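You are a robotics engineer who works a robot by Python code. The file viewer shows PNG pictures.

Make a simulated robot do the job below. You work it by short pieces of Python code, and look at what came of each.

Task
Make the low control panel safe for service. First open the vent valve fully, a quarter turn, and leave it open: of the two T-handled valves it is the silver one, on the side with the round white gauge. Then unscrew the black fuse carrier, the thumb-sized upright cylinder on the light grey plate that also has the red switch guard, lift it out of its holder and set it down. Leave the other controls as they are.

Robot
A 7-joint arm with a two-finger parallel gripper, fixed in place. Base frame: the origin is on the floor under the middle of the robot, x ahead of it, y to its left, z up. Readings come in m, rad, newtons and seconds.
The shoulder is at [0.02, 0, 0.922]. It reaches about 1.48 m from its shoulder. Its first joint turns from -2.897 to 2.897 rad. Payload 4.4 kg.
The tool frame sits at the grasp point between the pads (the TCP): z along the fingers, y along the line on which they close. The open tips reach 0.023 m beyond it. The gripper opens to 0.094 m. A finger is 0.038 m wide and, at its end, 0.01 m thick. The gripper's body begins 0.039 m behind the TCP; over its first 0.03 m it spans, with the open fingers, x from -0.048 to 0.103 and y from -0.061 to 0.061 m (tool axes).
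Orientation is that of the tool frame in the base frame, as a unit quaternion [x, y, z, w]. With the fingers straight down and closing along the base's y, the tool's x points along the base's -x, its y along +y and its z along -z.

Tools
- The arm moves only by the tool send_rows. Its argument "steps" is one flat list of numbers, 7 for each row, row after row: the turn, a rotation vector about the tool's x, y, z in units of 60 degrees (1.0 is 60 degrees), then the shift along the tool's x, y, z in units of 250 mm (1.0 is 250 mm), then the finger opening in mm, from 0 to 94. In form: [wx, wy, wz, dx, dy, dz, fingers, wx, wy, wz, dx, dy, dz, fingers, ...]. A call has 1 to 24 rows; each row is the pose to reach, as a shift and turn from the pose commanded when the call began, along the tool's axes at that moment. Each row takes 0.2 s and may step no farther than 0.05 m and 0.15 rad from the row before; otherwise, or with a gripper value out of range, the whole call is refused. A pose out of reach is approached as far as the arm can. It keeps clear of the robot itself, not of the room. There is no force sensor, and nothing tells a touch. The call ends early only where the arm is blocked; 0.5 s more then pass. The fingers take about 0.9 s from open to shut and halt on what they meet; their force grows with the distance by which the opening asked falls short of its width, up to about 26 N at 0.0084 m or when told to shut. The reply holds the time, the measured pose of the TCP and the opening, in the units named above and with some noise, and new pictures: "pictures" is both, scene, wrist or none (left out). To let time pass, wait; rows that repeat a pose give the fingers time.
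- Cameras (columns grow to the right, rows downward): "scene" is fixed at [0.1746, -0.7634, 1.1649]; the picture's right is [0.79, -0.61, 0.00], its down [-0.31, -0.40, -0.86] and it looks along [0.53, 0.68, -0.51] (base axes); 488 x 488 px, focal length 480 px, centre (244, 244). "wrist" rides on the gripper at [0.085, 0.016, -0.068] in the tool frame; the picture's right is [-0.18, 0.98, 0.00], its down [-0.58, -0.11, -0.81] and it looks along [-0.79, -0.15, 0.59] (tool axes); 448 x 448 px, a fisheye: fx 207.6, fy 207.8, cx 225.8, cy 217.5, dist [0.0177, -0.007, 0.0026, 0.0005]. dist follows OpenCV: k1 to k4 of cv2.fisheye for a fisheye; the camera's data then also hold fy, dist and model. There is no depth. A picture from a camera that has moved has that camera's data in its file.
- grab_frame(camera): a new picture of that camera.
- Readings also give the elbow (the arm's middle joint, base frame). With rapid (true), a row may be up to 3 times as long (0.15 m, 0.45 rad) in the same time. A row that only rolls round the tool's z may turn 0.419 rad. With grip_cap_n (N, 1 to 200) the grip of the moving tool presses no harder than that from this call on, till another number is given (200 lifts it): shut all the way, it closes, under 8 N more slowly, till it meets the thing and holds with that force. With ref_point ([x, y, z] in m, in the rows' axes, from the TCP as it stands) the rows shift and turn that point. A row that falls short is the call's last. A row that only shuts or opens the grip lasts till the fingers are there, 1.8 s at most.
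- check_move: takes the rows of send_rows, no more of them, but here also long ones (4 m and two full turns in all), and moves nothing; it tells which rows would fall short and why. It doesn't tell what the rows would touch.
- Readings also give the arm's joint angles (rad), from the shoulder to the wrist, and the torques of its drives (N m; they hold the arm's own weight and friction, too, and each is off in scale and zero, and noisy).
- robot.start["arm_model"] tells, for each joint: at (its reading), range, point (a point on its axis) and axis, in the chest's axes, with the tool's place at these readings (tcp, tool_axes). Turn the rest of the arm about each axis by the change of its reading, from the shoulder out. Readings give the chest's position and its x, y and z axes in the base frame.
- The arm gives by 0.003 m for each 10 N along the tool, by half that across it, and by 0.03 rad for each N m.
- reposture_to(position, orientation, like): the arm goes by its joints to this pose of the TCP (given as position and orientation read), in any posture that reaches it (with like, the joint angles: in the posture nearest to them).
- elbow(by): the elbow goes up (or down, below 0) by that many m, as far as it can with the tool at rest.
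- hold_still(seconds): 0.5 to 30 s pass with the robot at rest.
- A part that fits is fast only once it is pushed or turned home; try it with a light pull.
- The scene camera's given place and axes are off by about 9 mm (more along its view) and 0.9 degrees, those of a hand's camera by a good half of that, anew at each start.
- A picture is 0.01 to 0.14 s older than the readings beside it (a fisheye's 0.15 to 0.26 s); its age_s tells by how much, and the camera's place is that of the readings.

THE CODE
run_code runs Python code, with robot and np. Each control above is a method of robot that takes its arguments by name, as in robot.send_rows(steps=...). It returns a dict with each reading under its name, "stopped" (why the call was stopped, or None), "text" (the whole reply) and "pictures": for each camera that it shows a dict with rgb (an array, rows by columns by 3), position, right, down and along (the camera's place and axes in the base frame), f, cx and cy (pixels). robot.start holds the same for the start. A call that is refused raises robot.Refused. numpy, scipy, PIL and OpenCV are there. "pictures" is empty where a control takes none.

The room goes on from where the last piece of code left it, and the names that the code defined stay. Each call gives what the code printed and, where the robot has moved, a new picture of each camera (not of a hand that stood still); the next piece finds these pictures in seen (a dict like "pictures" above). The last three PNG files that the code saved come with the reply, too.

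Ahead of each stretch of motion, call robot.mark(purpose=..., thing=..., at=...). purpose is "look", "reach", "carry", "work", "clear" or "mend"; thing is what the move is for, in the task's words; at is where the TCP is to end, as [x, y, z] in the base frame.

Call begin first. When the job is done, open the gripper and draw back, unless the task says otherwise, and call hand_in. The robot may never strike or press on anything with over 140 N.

Request:
begin()

```text
The code runs in /workdir/runs/start0.
time: 0.0
position: [0.7233, -0.5154, 0.7408]
orientation: [0.001, 1.0, 0.0, 0.0]
grip_width: 0.094
joint angles: [0.632, 0.527, 0.358, 1.625, 0.0, 0.634, -0.632]
joint torques: [1.63, -65.46, -39.13, -16.58, 0.62, 0.27, 0.72]
elbow: [0.3934, -0.2734, 1.3917]
chest position: [0.0005, -0.0001, 0.9223]
chest axes: [[1.0, 0.0, 0.0], [0.0, 1.0, 0.0], [0.0, 0.0, 1.0]]
at 0 s; pictures: scene, wrist
```

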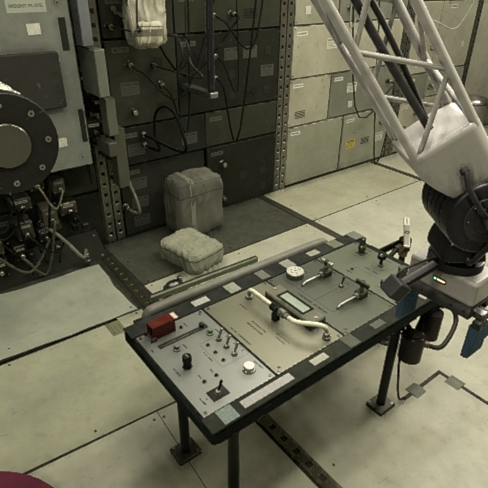

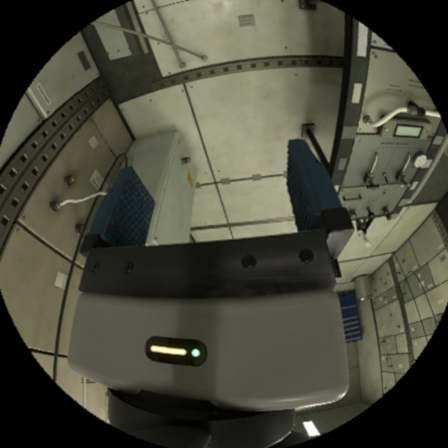

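```python
from PIL import Image
import cv2, json
s=robot.start
for k,v in s.items():
    if k not in('pictures',): print(k, v)
for k,p in s['pictures'].items():
    print(k,{a:b for a,b in p.items() if a!='rgb'})
im=s['pictures']['scene']['rgb']
Image.fromarray(im[200:460,110:440]).resize((1320,1040),Image.LANCZOS).save('a.png')
im=s['pictures']['wrist']['rgb']
Image.fromarray(im[0:280,300:448]).resize((148*5,280*5),Image.LANCZOS).save('b.png')
print(robot.__dir__())
```

```text
stopped None
text time: 0.0
position: [0.7233, -0.5154, 0.7408]
orientation: [0.001, 1.0, 0.0, 0.0]
grip_width: 0.094
joint angles: [0.632, 0.527, 0.358, 1.625, 0.0, 0.634, -0.632]
joint torques: [1.63, -65.46, -39.13, -16.58, 0.62, 0.27, 0.72]
elbow: [0.3934, -0.2734, 1.3917]
chest position: [0.0005, -0.0001, 0.9223]
chest axes: [[1.0, 0.0, 0.0], [0.0, 1.0, 0.0], [0.0, 0.0, 1.0]]
time 0.0
position [0.7233, -0.5154, 0.7408]
orientation [0.001, 1.0, 0.0, 0.0]
grip_width 0.094
joint angles [0.632, 0.527, 0.358, 1.625, 0.0, 0.634, -0.632]
joint torques [1.63, -65.46, -39.13, -16.58, 0.62, 0.27, 0.72]
elbow [0.3934, -0.2734, 1.3917]
chest position [0.0005, -0.0001, 0.9223]
chest axes [[1.0, 0.0, 0.0], [0.0, 1.0, 0.0], [0.0, 0.0, 1.0]]
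arm_model {'at': [0.63198, 0.52657, 0.35727, 1.6242, -0.00017, 0.63321, -0.63181], 'range': [[-2.86234, 2.86234], [-1.46608, 2.05949], [-0.45379, 1.65806], [0.03491, 2.56563], [-2.86234, 2.86234], [-2.00713, 2.00713], [-3.00197, 3.00197]], 'point': [[0.02, 0.0, -0.2219], [0.02, 0.0, 0.0], [0.1571, -0.1004, 0.2922], [0.393, -0.2731, 0.4687], [0.5202, -0.3662, 0.3367], [0.7229, -0.5146, -0.0052], [0.7229, -0.5146, -0.0752]], 'axis': [[0.0, 0.0, -1.0], [0.5908, 0.8068, 0.0], [0.5908, 0.8068, 0.0], [0.5908, 0.8068, 0.0], [0.4777, -0.3497, -0.8059], [0.5907, 0.8069, -0.0001], [0.0002, -0.0002, -1.0]], 'slides': [False, False, False, False, False, False, False], 'tcp': [0.7229, -0.5147, -0.1822], 'tool_axes': [[-1.0, 0.0, -0.0002], [0.0, 1.0, -0.0002], [0.0002, -0.0002, -1.0]]}
scene {'position': array([ 0.1746, -0.7634,  1.1649]), 'right': array([ 0.7887, -0.6148,  0.    ]), 'down': array([-0.3108, -0.3987, -0.8628]), 'along': array([ 0.5305,  0.6805, -0.5055]), 'f': 480.1, 'cx': 244.0, 'cy': 244.0, 'age_s': 0.076}
wrist {'position': array([ 0.637 , -0.4975,  0.8093]), 'right': array([ 1.828e-01,  9.832e-01, -1.000e-04]), 'down': array([ 0.5828, -0.1082,  0.8054]), 'along': array([ 0.7918, -0.1473, -0.5927]), 'f': 207.6, 'cx': 225.8, 'cy': 217.5, 'fy': 207.8, 'dist': array([ 0.0177, -0.007 ,  0.0026,  0.0005]), 'model': 'fisheye', 'age_s': 0.19}
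['_n', 'start', '_answer', '__module__', '__firstlineno__', 'Refused', '__init__', '__getattr__', '__static_attributes__', '__dict__', '__weakref__', '__doc__', '__new__', '__repr__', '__hash__', '__str__', '__getattribute__', '__setattr__', '__delattr__', '__lt__', '__le__', '__eq__', '__ne__', '__gt__', '__ge__', '__reduce_ex__', '__reduce__', '__getstate__', '__subclasshook__', '__init_subclass__', '__format__', '__sizeof__', '__dir__', '__class__']
at 0 s; pictures: a.png, b.png
```

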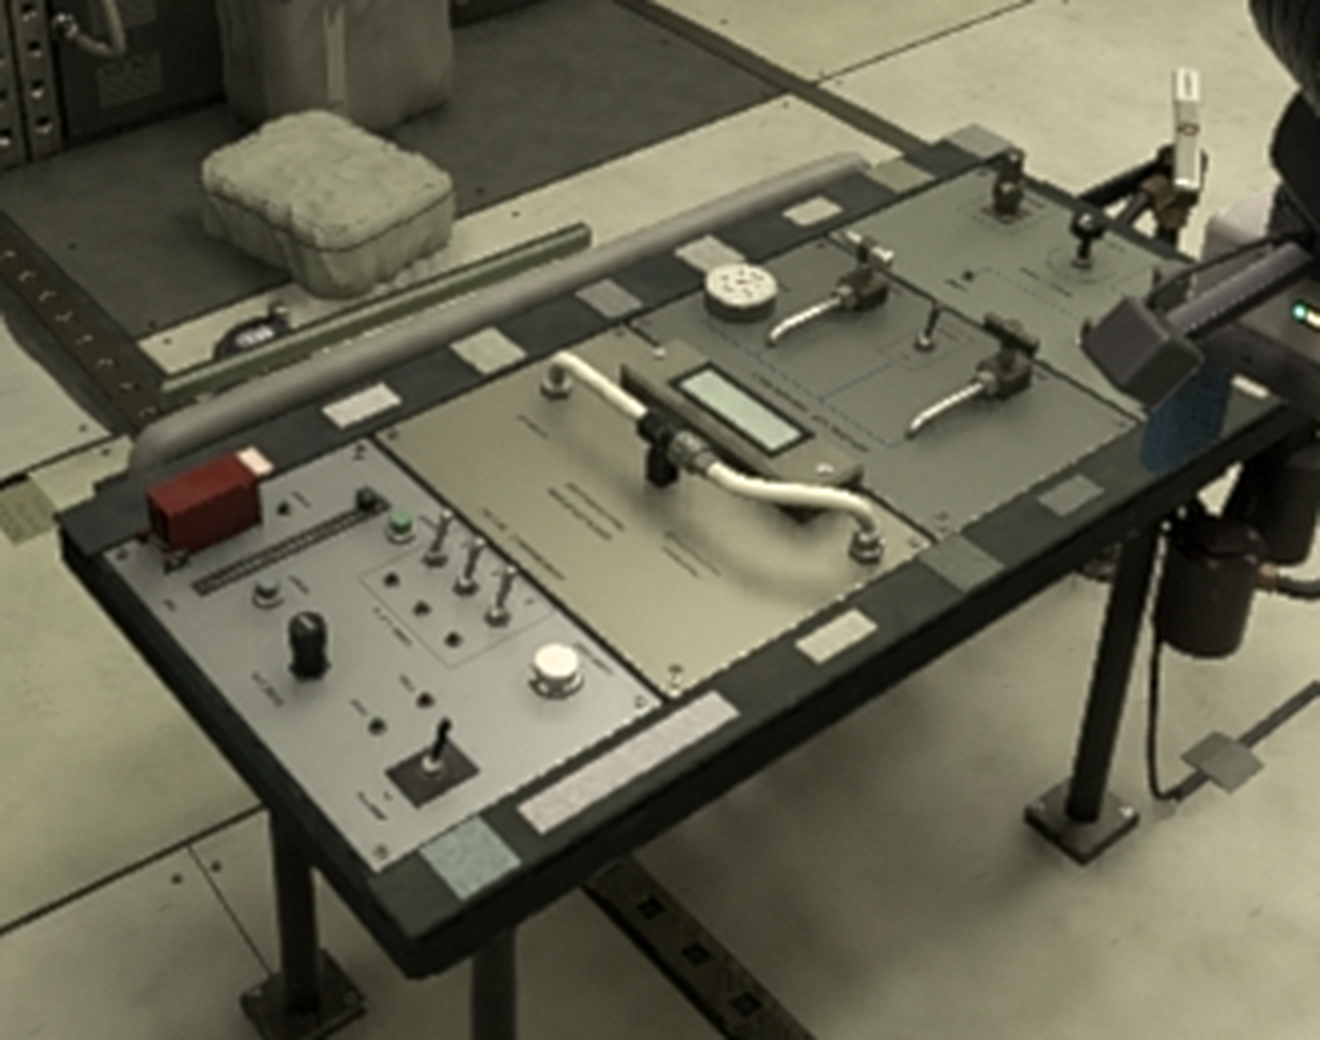

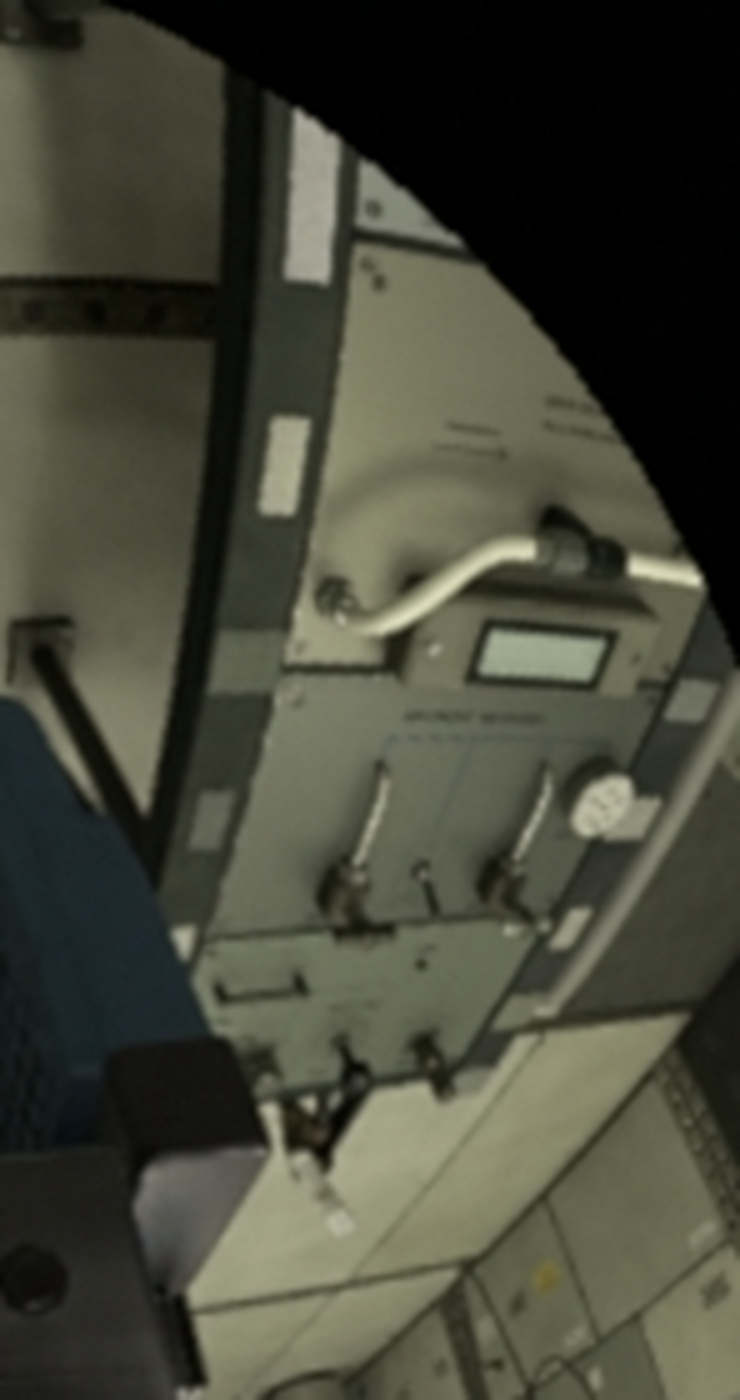

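```python
from scipy.spatial.transform import Rotation as R
def grab(cam,n=6):
    ps=[robot.grab_frame(camera=cam)['pictures'][cam] for i in range(n)]
    p=dict(ps[-1]); p['rgb']=np.mean([q['rgb'].astype(float) for q in ps],0)
    for k in('position','right','down','along'): p[k]=np.mean([q[k] for q in ps],0)
    return p
def ray(p,u,v):
    if p.get('model')=='fisheye':
        x=(u-p['cx'])/p['f']; y=(v-p['cy'])/p['fy']; td=np.hypot(x,y); t=td; k=p['dist']
        for i in range(20):
            t=td/(1+k[0]*t**2+k[1]*t**4+k[2]*t**6+k[3]*t**8)
        d=np.array([x/td*np.sin(t),y/td*np.sin(t),np.cos(t)])
    else:
        d=np.array([(u-p['cx'])/p['f'],(v-p['cy'])/p['f'],1.])
    d=d[0]*p['right']+d[1]*p['down']+d[2]*p['along']
    return np.array(p['position']),d/np.linalg.norm(d)
def proj(p,X):
    X=np.atleast_2d(X)-p['position']; c=np.stack([X@p['right'],X@p['down'],X@p['along']],-1)
    if p.get('model')=='fisheye':
        r=np.hypot(c[:,0],c[:,1]); t=np.arctan2(r,c[:,2]);k=p['dist']
        td=t*(1+k[0]*t**2+k[1]*t**4+k[2]*t**6+k[3]*t**8)
        return np.stack([p['cx']+p['f']*td*c[:,0]/r,p['cy']+p['fy']*td*c[:,1]/r],-1)
    return np.stack([p['cx']+p['f']*c[:,0]/c[:,2],p['cy']+p['f']*c[:,1]/c[:,2]],-1)
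def tri(*rays):
    A=np.zeros((3,3));b=np.zeros(3)
    for o,d in rays:
        M=np.eye(3)-np.outer(d,d);A+=M;b+=M@o
    X=np.linalg.solve(A,b)
    return X,[float(np.linalg.norm(np.cross(X-o,d))) for o,d in rays]
def onz(p,u,v,z):
    o,d=ray(p,u,v); return o+d*(z-o[2])/d[2]
def crop(p,u0,v0,u1,v1,sc,name,gam=1.0,grid=10):
    im=np.clip(255*(p['rgb'][v0:v1,u0:u1]/255.)**gam,0,255).astype(np.uint8)
    im=cv2.resize(im,None,fx=sc,fy=sc,interpolation=cv2.INTER_CUBIC)
    if grid:
        for u in range(-(-u0//grid)*grid,u1,grid):
            x=int((u-u0+.5)*sc); cv2.line(im,(x,0),(x,8),(255,255,0),1); cv2.putText(im,str(u),(x-12,20),0,.4,(255,255,0),1)
        for v in range(-(-v0//grid)*grid,v1,grid):
            y=int((v-v0+.5)*sc); cv2.line(im,(0,y),(8,y),(255,255,0),1); cv2.putText(im,str(v),(10,y+4),0,.4,(255,255,0),1)
    Image.fromarray(im).save(name)
S0=grab('scene',10); W0=grab('wrist',10)
crop(S0,270,230,400,330,9,'a.png',.8)
crop(W0,345,100,448,250,8,'b.png',.8)
crop(S0,135,305,275,425,8,'c.png',.8)
```

```text
at 0 s; pictures: a.png, b.png, c.png
```

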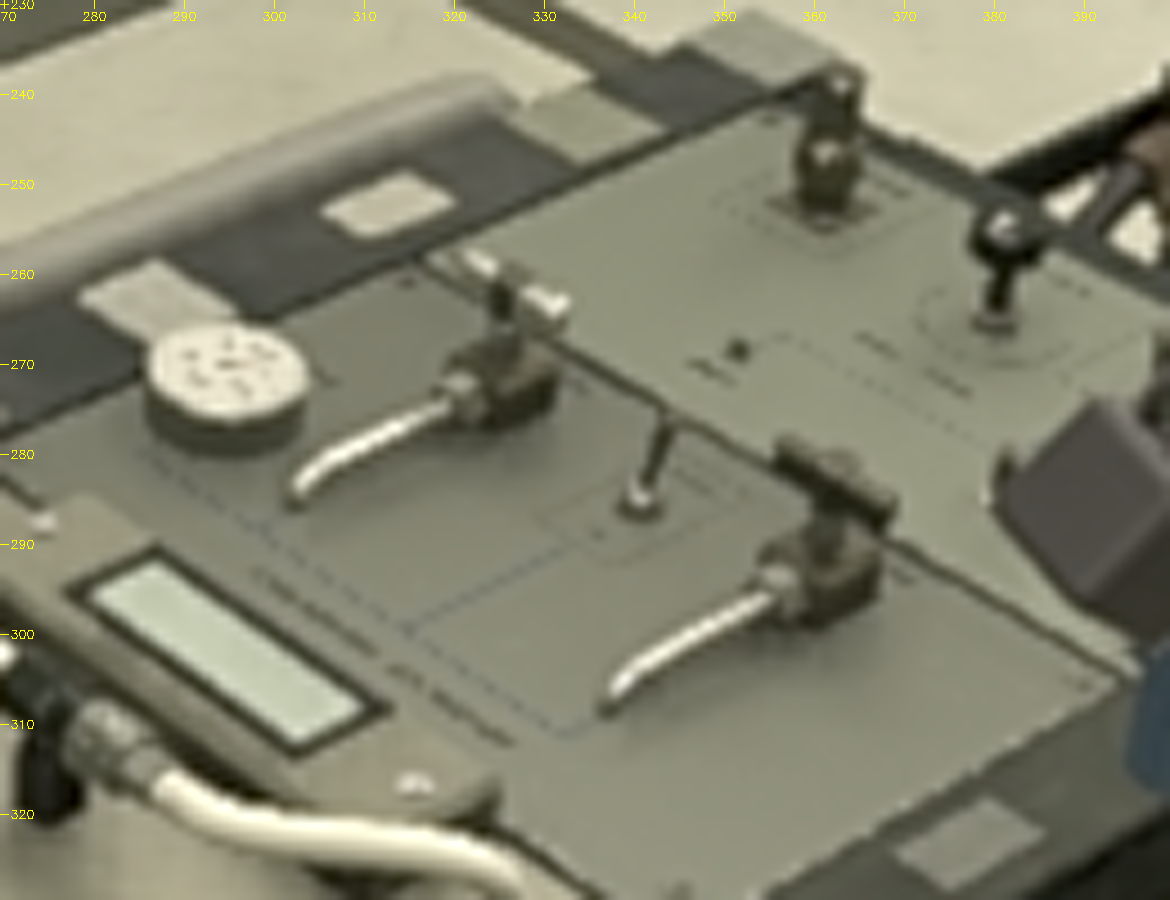

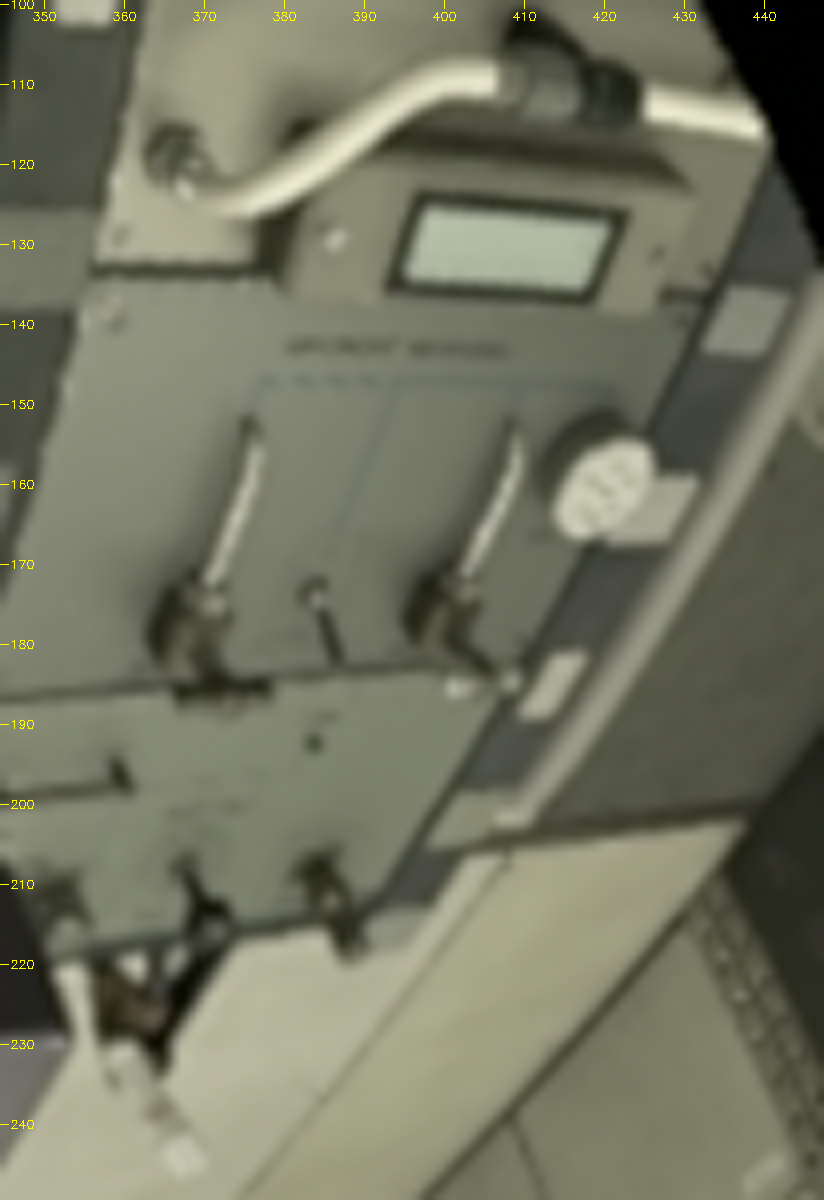

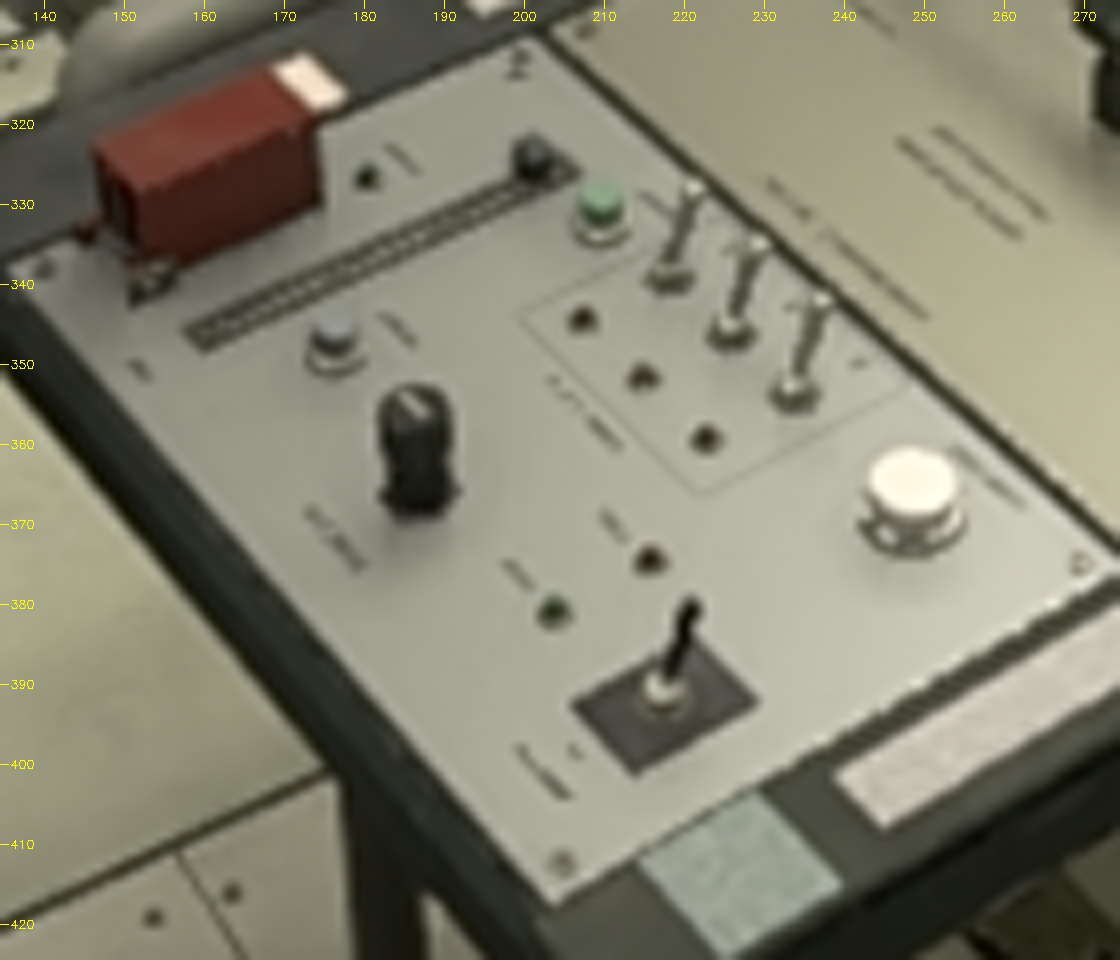

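```python
C={'gauge':((294.7,270.5),(420,160.5)),'silver':((326.5,261.5),(405,185)),'dark':((362,283),(372.5,186)),'tog':((340.5,285.5),(384,173.7)),
'pipe1':((302,285),(408.8,152.5)),'pipe2':((337,308.5),(375.7,152.5)),'lamp':((351.5,268.5),(383.7,192.3)),'dispA':((279.5,295.5),(420.8,127)),'dispB':((286.5,291.7),(417.6,135.8)),
'dispC':((310.3,308),(394.8,134.3)),'dispD':((302.3,312),(397.6,125)),'screw':((315.3,316.7),(386.3,129.3)),'tape':((312.5,252.5),(413.5,185)),'dash':((314.5,299.5),(394,147.3))}
for k,(a,b) in C.items():
    X,e=tri(ray(S0,*a),ray(W0,*b)); print(k,X.round(4),np.round(e,4))
```

```text
gauge [0.988  0.0458 0.4107] [0.0001 0.0001]
silver [ 1.0667e+00 -5.0000e-04  4.3540e-01] [0.0017 0.0017]
dark [ 1.1044 -0.1024  0.3987] [0.0006 0.0006]
tog [ 1.0719 -0.0555  0.3781] [0.0006 0.0006]
pipe1 [ 0.9706 -0.0034  0.3945] [0.0009 0.0009]
pipe2 [ 0.9768 -0.1293  0.3865] [0.0016 0.0016]
lamp [ 1.1734 -0.0086  0.3716] [0.0006 0.0006]
dispA [ 0.8598 -0.033   0.4257] [0.0012 0.0012]
dispB [ 0.8924 -0.0242  0.4186] [0.0008 0.0008]
dispC [ 0.8911 -0.1141  0.4201] [0.0014 0.0014]
dispD [ 0.8628 -0.115   0.421 ] [0.002 0.002]
screw [ 0.8802 -0.1433  0.4158] [0.0021 0.0021]
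tape [1.1203 0.1052 0.3934] [0.0008 0.0008]
dash [ 0.9598 -0.0639  0.3847] [0.0016 0.0016]
at 0 s; pictures: none, as the robot has not moved
```

```python
for k,uv in {'plateNL':(135,338),'plateNR':(203.5,418),'plateFL':(201,308.5),'plateFR':(276,375),'fusebase':(186.5,366),'pipe1':(302,285),'pipe2':(337,308.5),'g_FL':(315,258.5),'g_FR':(395,305.5),'tog':(340.5,285.5),'btn':(248.5,370),'sw':(217,391),'dot':(176,349)}.items():
    print(k,onz(S0,*uv,0.385).round(3))
for k,uv in {'h1':(322,258),'h2':(332,264.5),'d1':(356.5,279.5),'d2':(368,287)}.items():
    print(k,onz(S0,*uv,0.42).round(3))
Rdown=np.array([[-1.,0,0],[0,1,0],[0,0,-1]])
def Ryaw(a): return R.from_euler('z',a,degrees=True).as_matrix()@Rdown
class St: pass
st=St(); st.p=np.array([0.7229,-0.5147,0.7401]); st.R=Rdown.copy(); st.g=94.
def mkrows(poses):
    rows=[]
    for p,Rm,g in poses:
        w=R.from_matrix(st.R.T@Rm).as_rotvec()/np.radians(60)
        d=st.R.T@(np.array(p)-st.p)/0.25
        rows+= [*map(float,w),*map(float,d),float(g)]
    return rows
def ease(n,a=0.25):
    t=np.linspace(0,1,1001); v=np.minimum(1,np.minimum(t,1-t)/a+0.15) if a>0 else np.ones_like(t)
    s=np.concatenate([[0],np.cumsum((v[1:]+v[:-1])/2)]); s/=s[-1]
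    return np.interp(np.arange(1,n+1)/n,t,s)
def line(p1,R1,g1,n,a=0.25,start=None,via=None):
    p0,R0,g0=start if start else (st.p,st.R,st.g)
    w=R.from_matrix(R0.T@R1).as_rotvec(); p1=np.array(p1,float); out=[]
    for s in ease(n,a):
        p=p0+(p1-p0)*s if via is None else (1-s)**2*p0+2*s*(1-s)*np.array(via)+s*s*p1
        out.append((p,R0@R.from_rotvec(w*s).as_matrix(),g0+(g1-g0)*s))
    return out
def steps(poses):
    P=[(st.p,st.R,st.g)]+poses
    return max(np.linalg.norm(P[i+1][0]-P[i][0]) for i in range(len(poses))),max(R.from_matrix(P[i][1].T@P[i+1][1]).magnitude() for i in range(len(poses)))
def yawof(r):
    M=R.from_quat(r['orientation']).as_matrix()@Rdown.T
    return R.from_matrix(M).as_euler('zyx',degrees=True).round(2)
def show(r):
    print('t',r['time'],'pos',r['position'],'yaw/tilt',yawof(r),'grip',r['grip_width'],'stopped',r['stopped'])
    print('  q',r['joint angles'],'tau',r['joint torques'])
def send(poses,**kw):
    r=robot.send_rows(steps=mkrows(poses),**kw)
    st.p,st.R,st.g=np.array(poses[-1][0]),poses[-1][1].copy(),poses[-1][2]
    st.r=r; show(r)
    if r['stopped']: print(r['text'])
    return r
P=line([1.05,-0.02,0.57],Ryaw(-90),60,19,via=[0.93,-0.18,0.70])
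print(steps(P)); print(robot.check_move(steps=mkrows(P))['text'])
```

```text
plateNL [0.511 0.095 0.385]
plateNR [ 0.509 -0.203  0.385]
plateFL [0.699 0.093 0.385]
plateFR [ 0.699 -0.205  0.385]
fusebase [ 0.559 -0.061  0.385]
pipe1 [0.982 0.007 0.385]
pipe2 [ 0.98  -0.126  0.385]
g_FL [1.11  0.084 0.385]
g_FR [ 1.11  -0.211  0.385]
tog [ 1.065 -0.061  0.385]
btn [ 0.661 -0.156  0.385]
sw [ 0.571 -0.163  0.385]
dot [0.569 0.001 0.385]
h1 [1.086 0.035 0.42 ]
h2 [ 1.084 -0.007  0.42 ]
d1 [ 1.08 -0.1   0.42]
d2 [ 1.077 -0.142  0.42 ]
(np.float64(0.04665333843707651), 0.10089835762904621)
every row is in reach
at 0 s; pictures: scene, wrist
```

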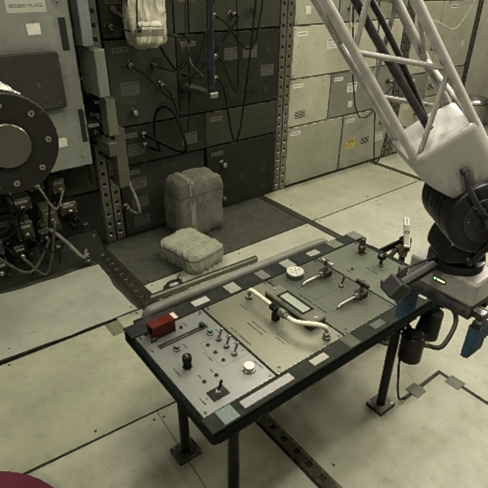

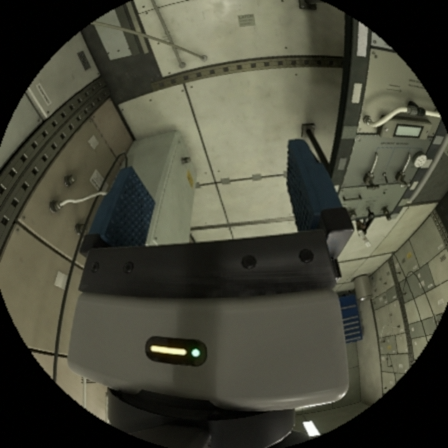

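```python
robot.mark(purpose="reach",thing="silver vent valve handle",at=[1.065,0.0,0.55])
P=line([1.065,0.0,0.55],Ryaw(-90),50,20,via=[0.98,-0.12,0.72])
print(steps(P))
r=send(P)
W1=grab('wrist',8); S1=grab('scene',8)
print({a:b for a,b in W1.items() if a!='rgb'})
crop(W1,130,20,330,220,6,'a.png',.8)
crop(S1,270,200,400,330,8,'b.png',.8)
```

```text
(np.float64(0.05095058144735348), 0.09585343974759375)
Traceback (most recent call last):
  File "code5", line 5, in <module>
    r=send(P)
  File "code4", line 38, in send
    r=robot.send_rows(steps=mkrows(poses),**kw)
Refused: row 5 steps farther than a row can; nothing moved
at 0 s; pictures: scene, wrist
```

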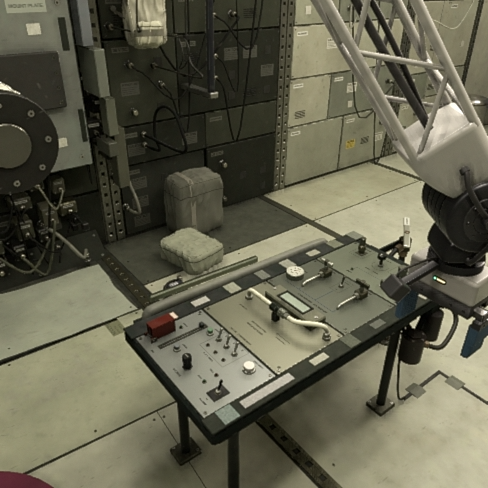

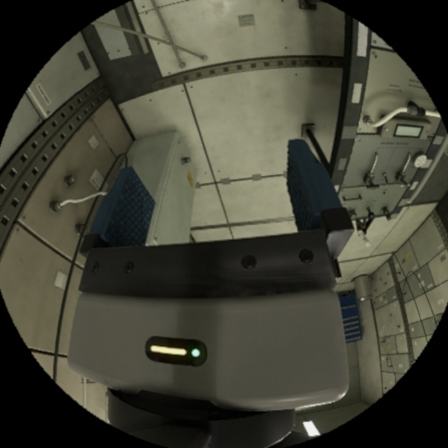

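```python
robot.mark(purpose="reach",thing="silver vent valve handle",at=[1.065,0.0,0.55])
P=line([1.065,0.0,0.55],Ryaw(-90),50,21,via=[0.95,-0.17,0.71])
print(steps(P))
r=send(P)
W1=grab('wrist',8); S1=grab('scene',8)
print({a:b for a,b in W1.items() if a!='rgb'})
crop(W1,130,20,330,220,6,'a.png',.8)
crop(S1,270,200,400,330,8,'b.png',.8)
```

```text
(np.float64(0.04378036207023892), 0.09128899023580363)
t 4.8 pos [1.0643, 0.0024, 0.5501] yaw/tilt [-8.984e+01  8.000e-02 -2.400e-01] grip 0.0498 stopped None
  q [-0.002, 0.939, 0.325, 1.189, -0.005, 0.691, 1.573] tau [2.07, -84.09, -43.44, -17.28, 0.66, 0.09, 0.69]
{'position': array([1.0793, 0.0885, 0.6169]), 'right': array([ 9.839e-01, -1.787e-01, -7.000e-04]), 'down': array([-0.1043, -0.5785,  0.8091]), 'along': array([-0.1449, -0.7959, -0.5878]), 'f': 207.6, 'cx': 225.8, 'cy': 217.5, 'fy': 207.8, 'dist': array([ 0.0177, -0.007 ,  0.0026,  0.0005]), 'model': 'fisheye', 'age_s': 0.189}
at 5 s; pictures: scene, wrist, a.png, b.png
```

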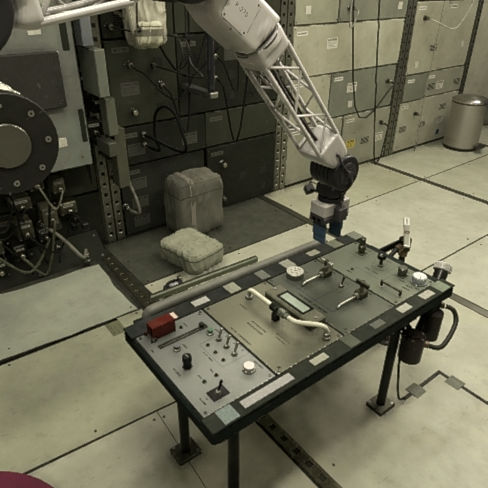

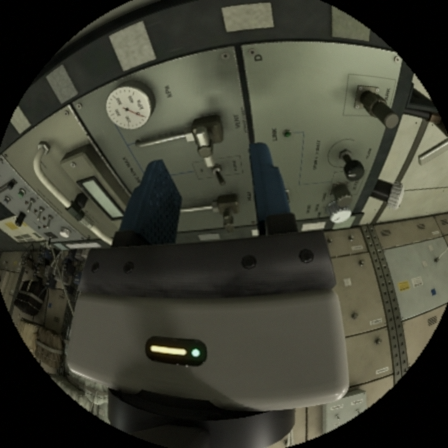

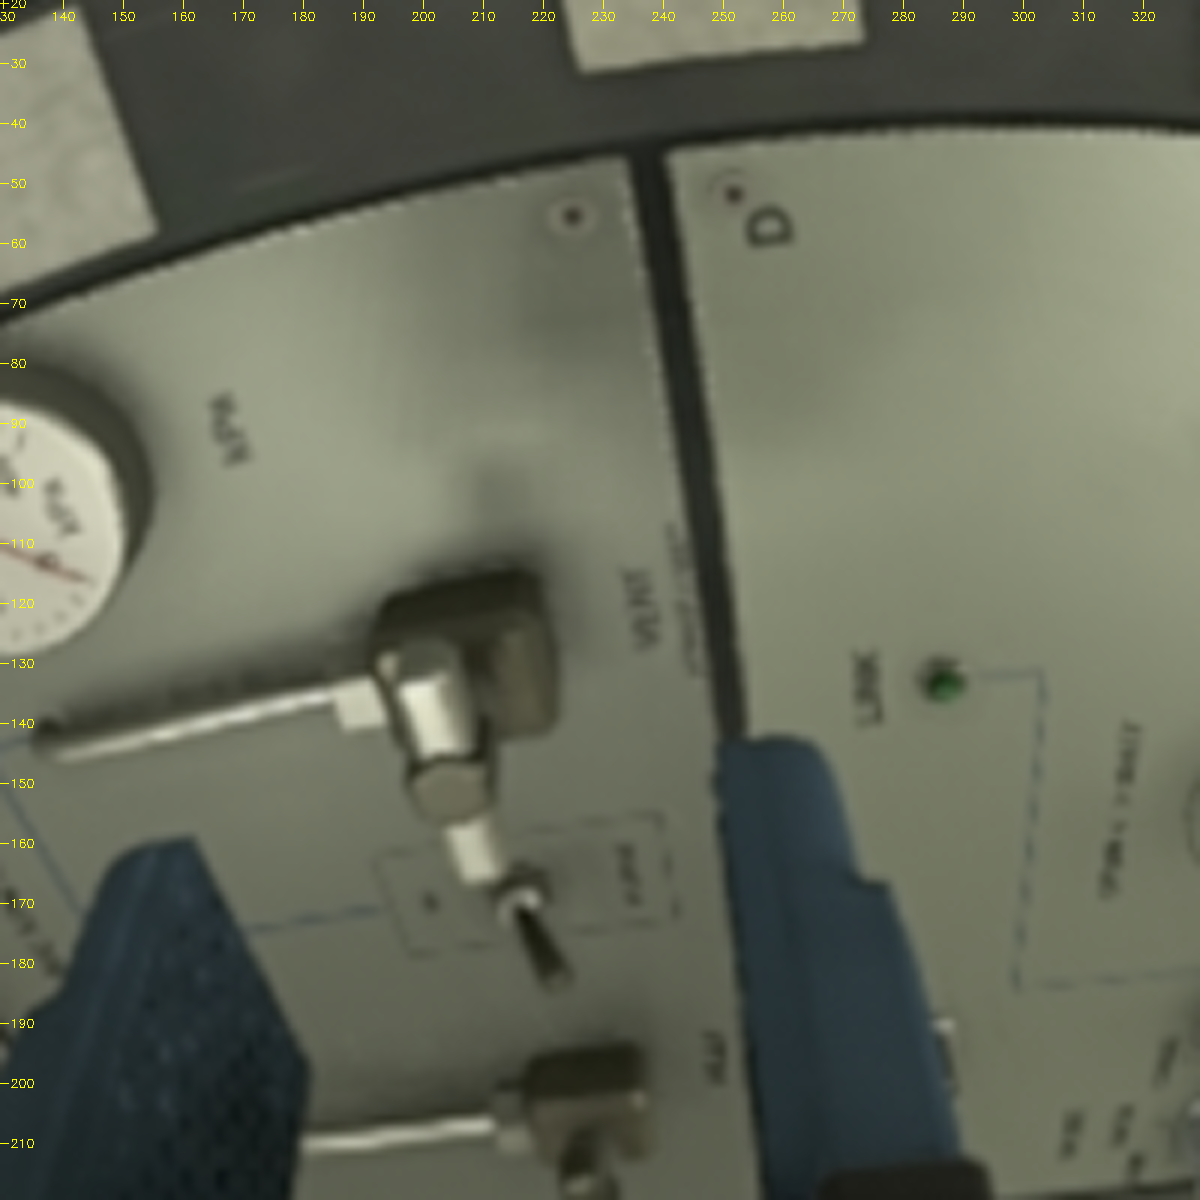

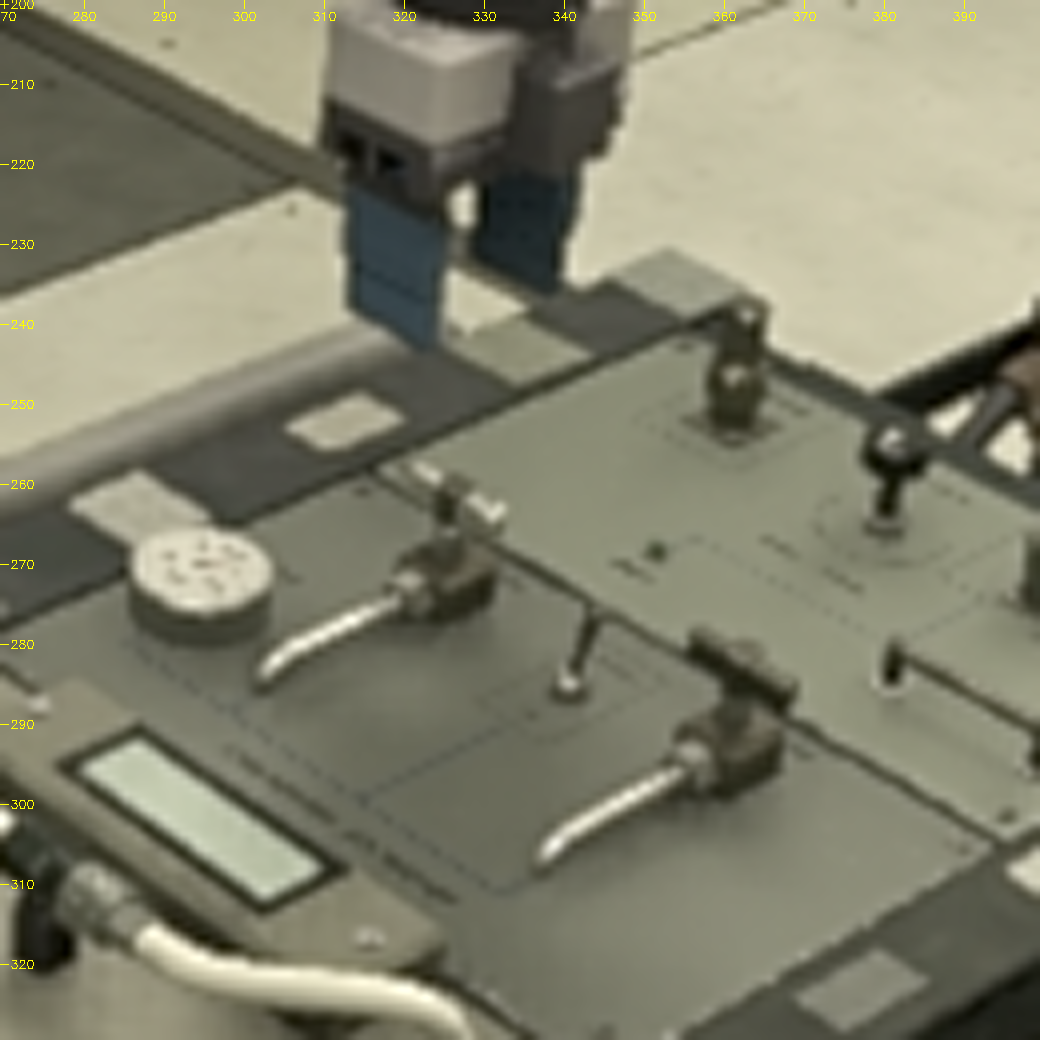

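```python
def ortho(p,x0,x1,y0,y1,z,res,name,gam=.8,tick=0.01):
    # up = +x, left = +y
    xs=np.arange(x1,x0,-res); ys=np.arange(y1,y0,-res)
    X,Y=np.meshgrid(xs,ys,indexing='ij')
    uv=proj(p,np.stack([X.ravel(),Y.ravel(),np.full(X.size,z)],-1)).reshape(*X.shape,2).astype(np.float32)
    im=cv2.remap(p['rgb'].astype(np.float32),uv[...,0],uv[...,1],cv2.INTER_CUBIC)
    im=np.clip(255*(np.clip(im,0,255)/255)**gam,0,255).astype(np.uint8)
    for x in np.arange(np.ceil(x0/tick)*tick,x1,tick):
        i=int((x1-x)/res); cv2.line(im,(0,i),(8,i),(255,255,0),1); cv2.putText(im,'%.3f'%x,(10,i+4),0,.4,(255,255,0),1)
    for y in np.arange(np.ceil(y0/tick)*tick,y1,tick):
        j=int((y1-y)/res); cv2.line(im,(j,0),(j,8),(255,255,0),1); cv2.putText(im,'%.3f'%y,(j-20,20),0,.4,(255,255,0),1)
    Image.fromarray(im).save(name); return im
W1=grab('wrist',20)
ortho(W1,0.94,1.2,-0.14,0.1,0.385,0.00022,'a.png',tick=.02)
crop(W1,175,100,255,190,13,'b.png',.7)
crop(W1,20,10,448,260,3,'c.png',.8,grid=20)
for k,(a,b,c) in {'lamp':((351.5,268.5),(383.7,192.3),(286.7,133)),'tog':((340.5,285.5),(384,173.7),(216,169.5)),'pipe':((302,285),(408.8,152.5),(137,140.5)),'hub':((326.5,261.5),(405,185),(204.5,151))}.items():
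    print(k,tri(ray(S0,*a),ray(W0,*b),ray(W1,*c)),tri(ray(W0,*b),ray(W1,*c)),tri(ray(S0,*a),ray(W1,*c)))
```

```text
lamp (array([ 1.1285772 , -0.04504554,  0.40680856]), [0.002269697845071001, 0.003444260643745724, 0.0015714880888983184]) (array([ 1.12933932, -0.0463963 ,  0.40577666]), [0.0022768242576403823, 0.002276824257640753]) (array([ 1.12692577, -0.0435139 ,  0.4077646 ]), [4.113539307793293e-05, 4.113539307812605e-05])
tog (array([ 1.03644078, -0.08595091,  0.41013032]), [0.002131787056965718, 0.00392240062418841, 0.0020955528581316236]) (array([ 1.03671797, -0.08739612,  0.40936125]), [0.002866302811217247, 0.0028663028112172837]) (array([ 1.03506492, -0.08418819,  0.41085997]), [0.00024403941906844988, 0.00024403941906848495])
pipe (array([ 0.95474533, -0.01918909,  0.41044962]), [0.0008029348931271345, 0.004467266181369352, 0.0038926923915213276]) (array([ 0.95462195, -0.0196536 ,  0.40999275]), [0.004159540308154884, 0.0041595403081548885]) (array([ 0.95312155, -0.0177696 ,  0.41143342]), [0.0016404257998771186, 0.0016404257998769627])
hub (array([ 1.04128064, -0.0237047 ,  0.45548738]), [0.0016263486818878284, 0.0047410134233293495, 0.0031306208207110458]) (array([ 1.04182916, -0.024275  ,  0.45573324]), [0.003933107626124714, 0.0039331076261250614]) (array([ 1.03919309, -0.02252605,  0.45518877]), [0.0007288977439713428, 0.0007288977439713141])
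at 5 s; pictures: a.png, b.png, c.png
```

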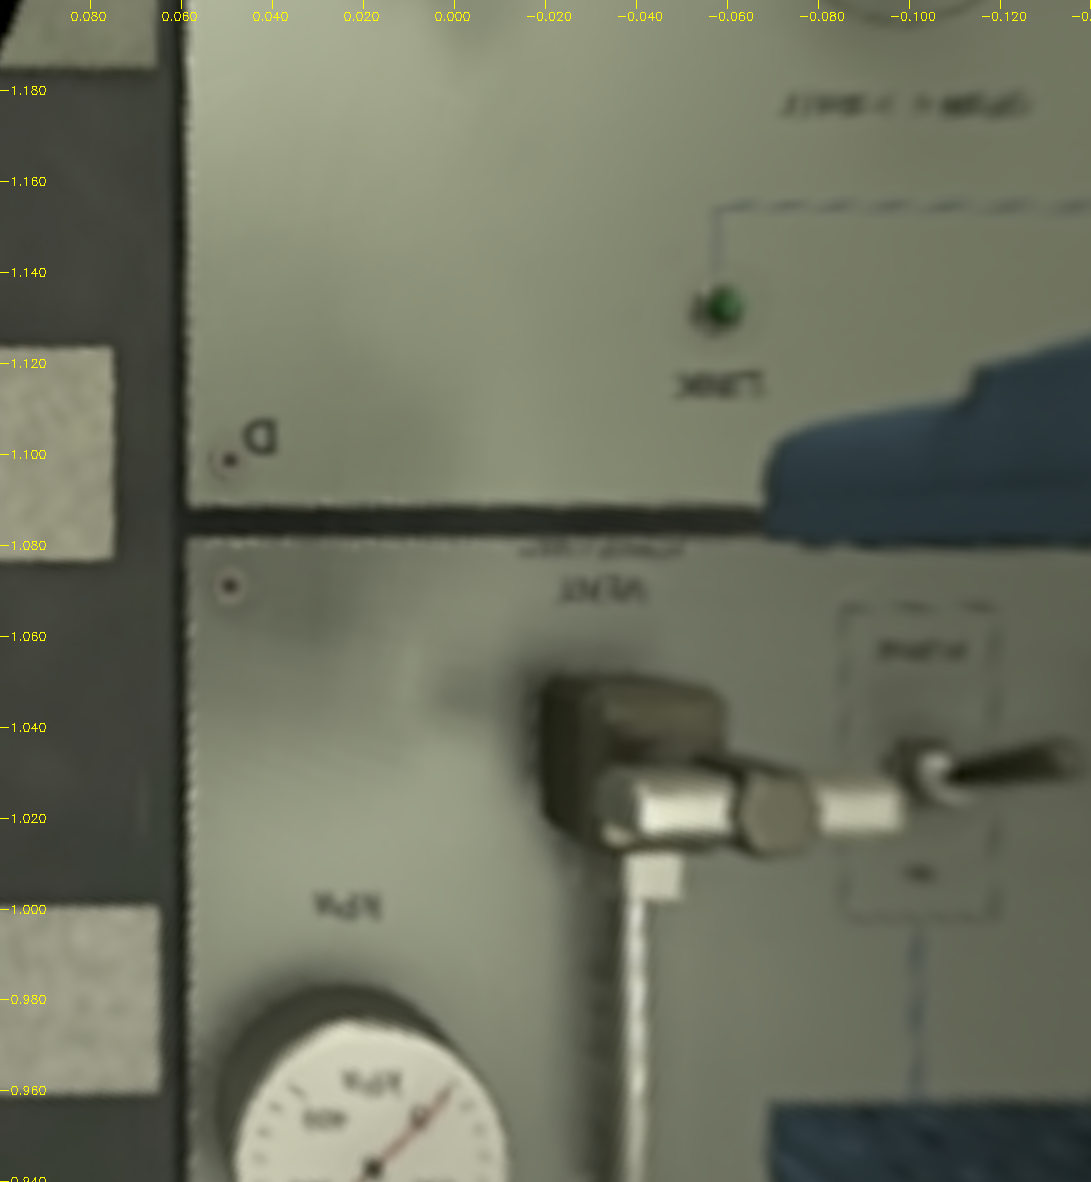

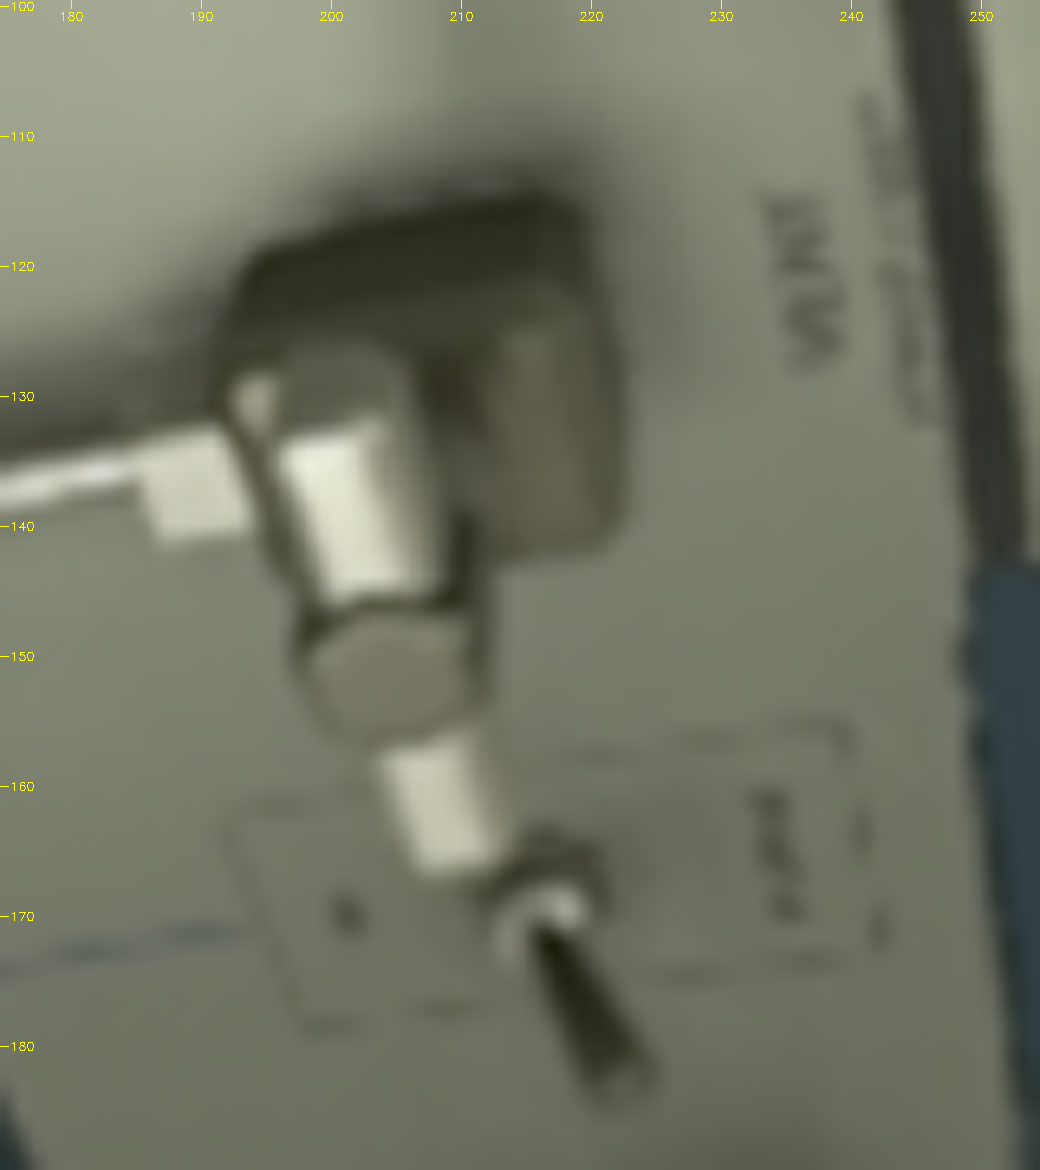

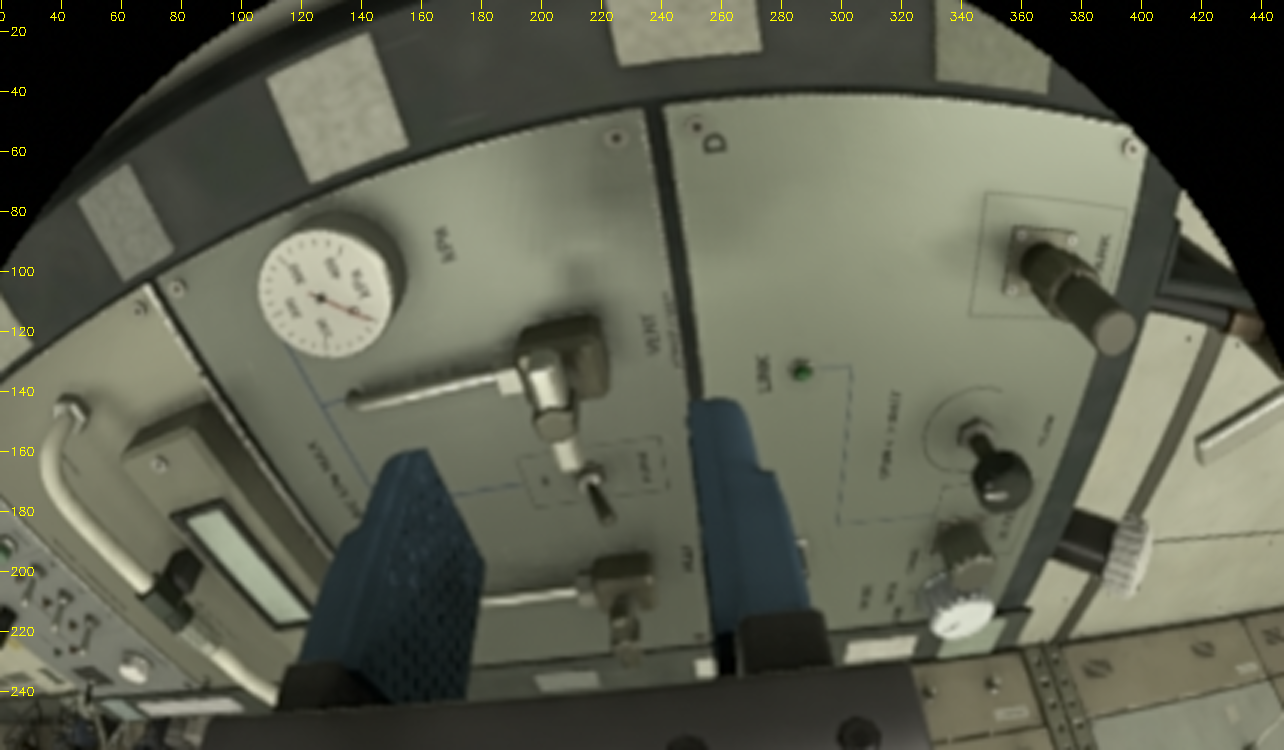

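```python
def toolpose(r): return np.array(r['position']),R.from_quat(r['orientation']).as_matrix()
def meanpose(n=10):
    rs=[robot.grab_frame(camera='wrist') for i in range(n)]
    return rs
rr=robot.grab_frame(camera='wrist'); print(rr.keys()); print(rr['text'])
# wrist mount from the start
p0,R0=toolpose(robot.start); w=robot.start['pictures']['wrist']
print(R0.T@(w['position']-p0),R0.T@w['right'],R0.T@w['down'],R0.T@w['along'])
p0,R0=toolpose(rr) if 'position' in rr else (None,None); w=rr['pictures']['wrist']
if p0 is not None: print(R0.T@(w['position']-p0),R0.T@w['right'],R0.T@w['down'],R0.T@w['along'])
crop(S1,255,225,395,325,10,'a.png',.8)
crop(W0,335,0,448,225,6,'b.png',.8)
crop(W1,100,130,310,260,6,'c.png',.6)
```

```text
dict_keys(['stopped', 'text', 'taken', 'pictures'])
taken
[ 0.08633563  0.01772736 -0.0685    ] [-1.80833236e-01  9.83563633e-01  1.00000000e-04] [-0.58301523 -0.10703418 -0.8054    ] [-0.79209302 -0.14571611  0.5927    ]
at 5 s; pictures: a.png, b.png, c.png
```

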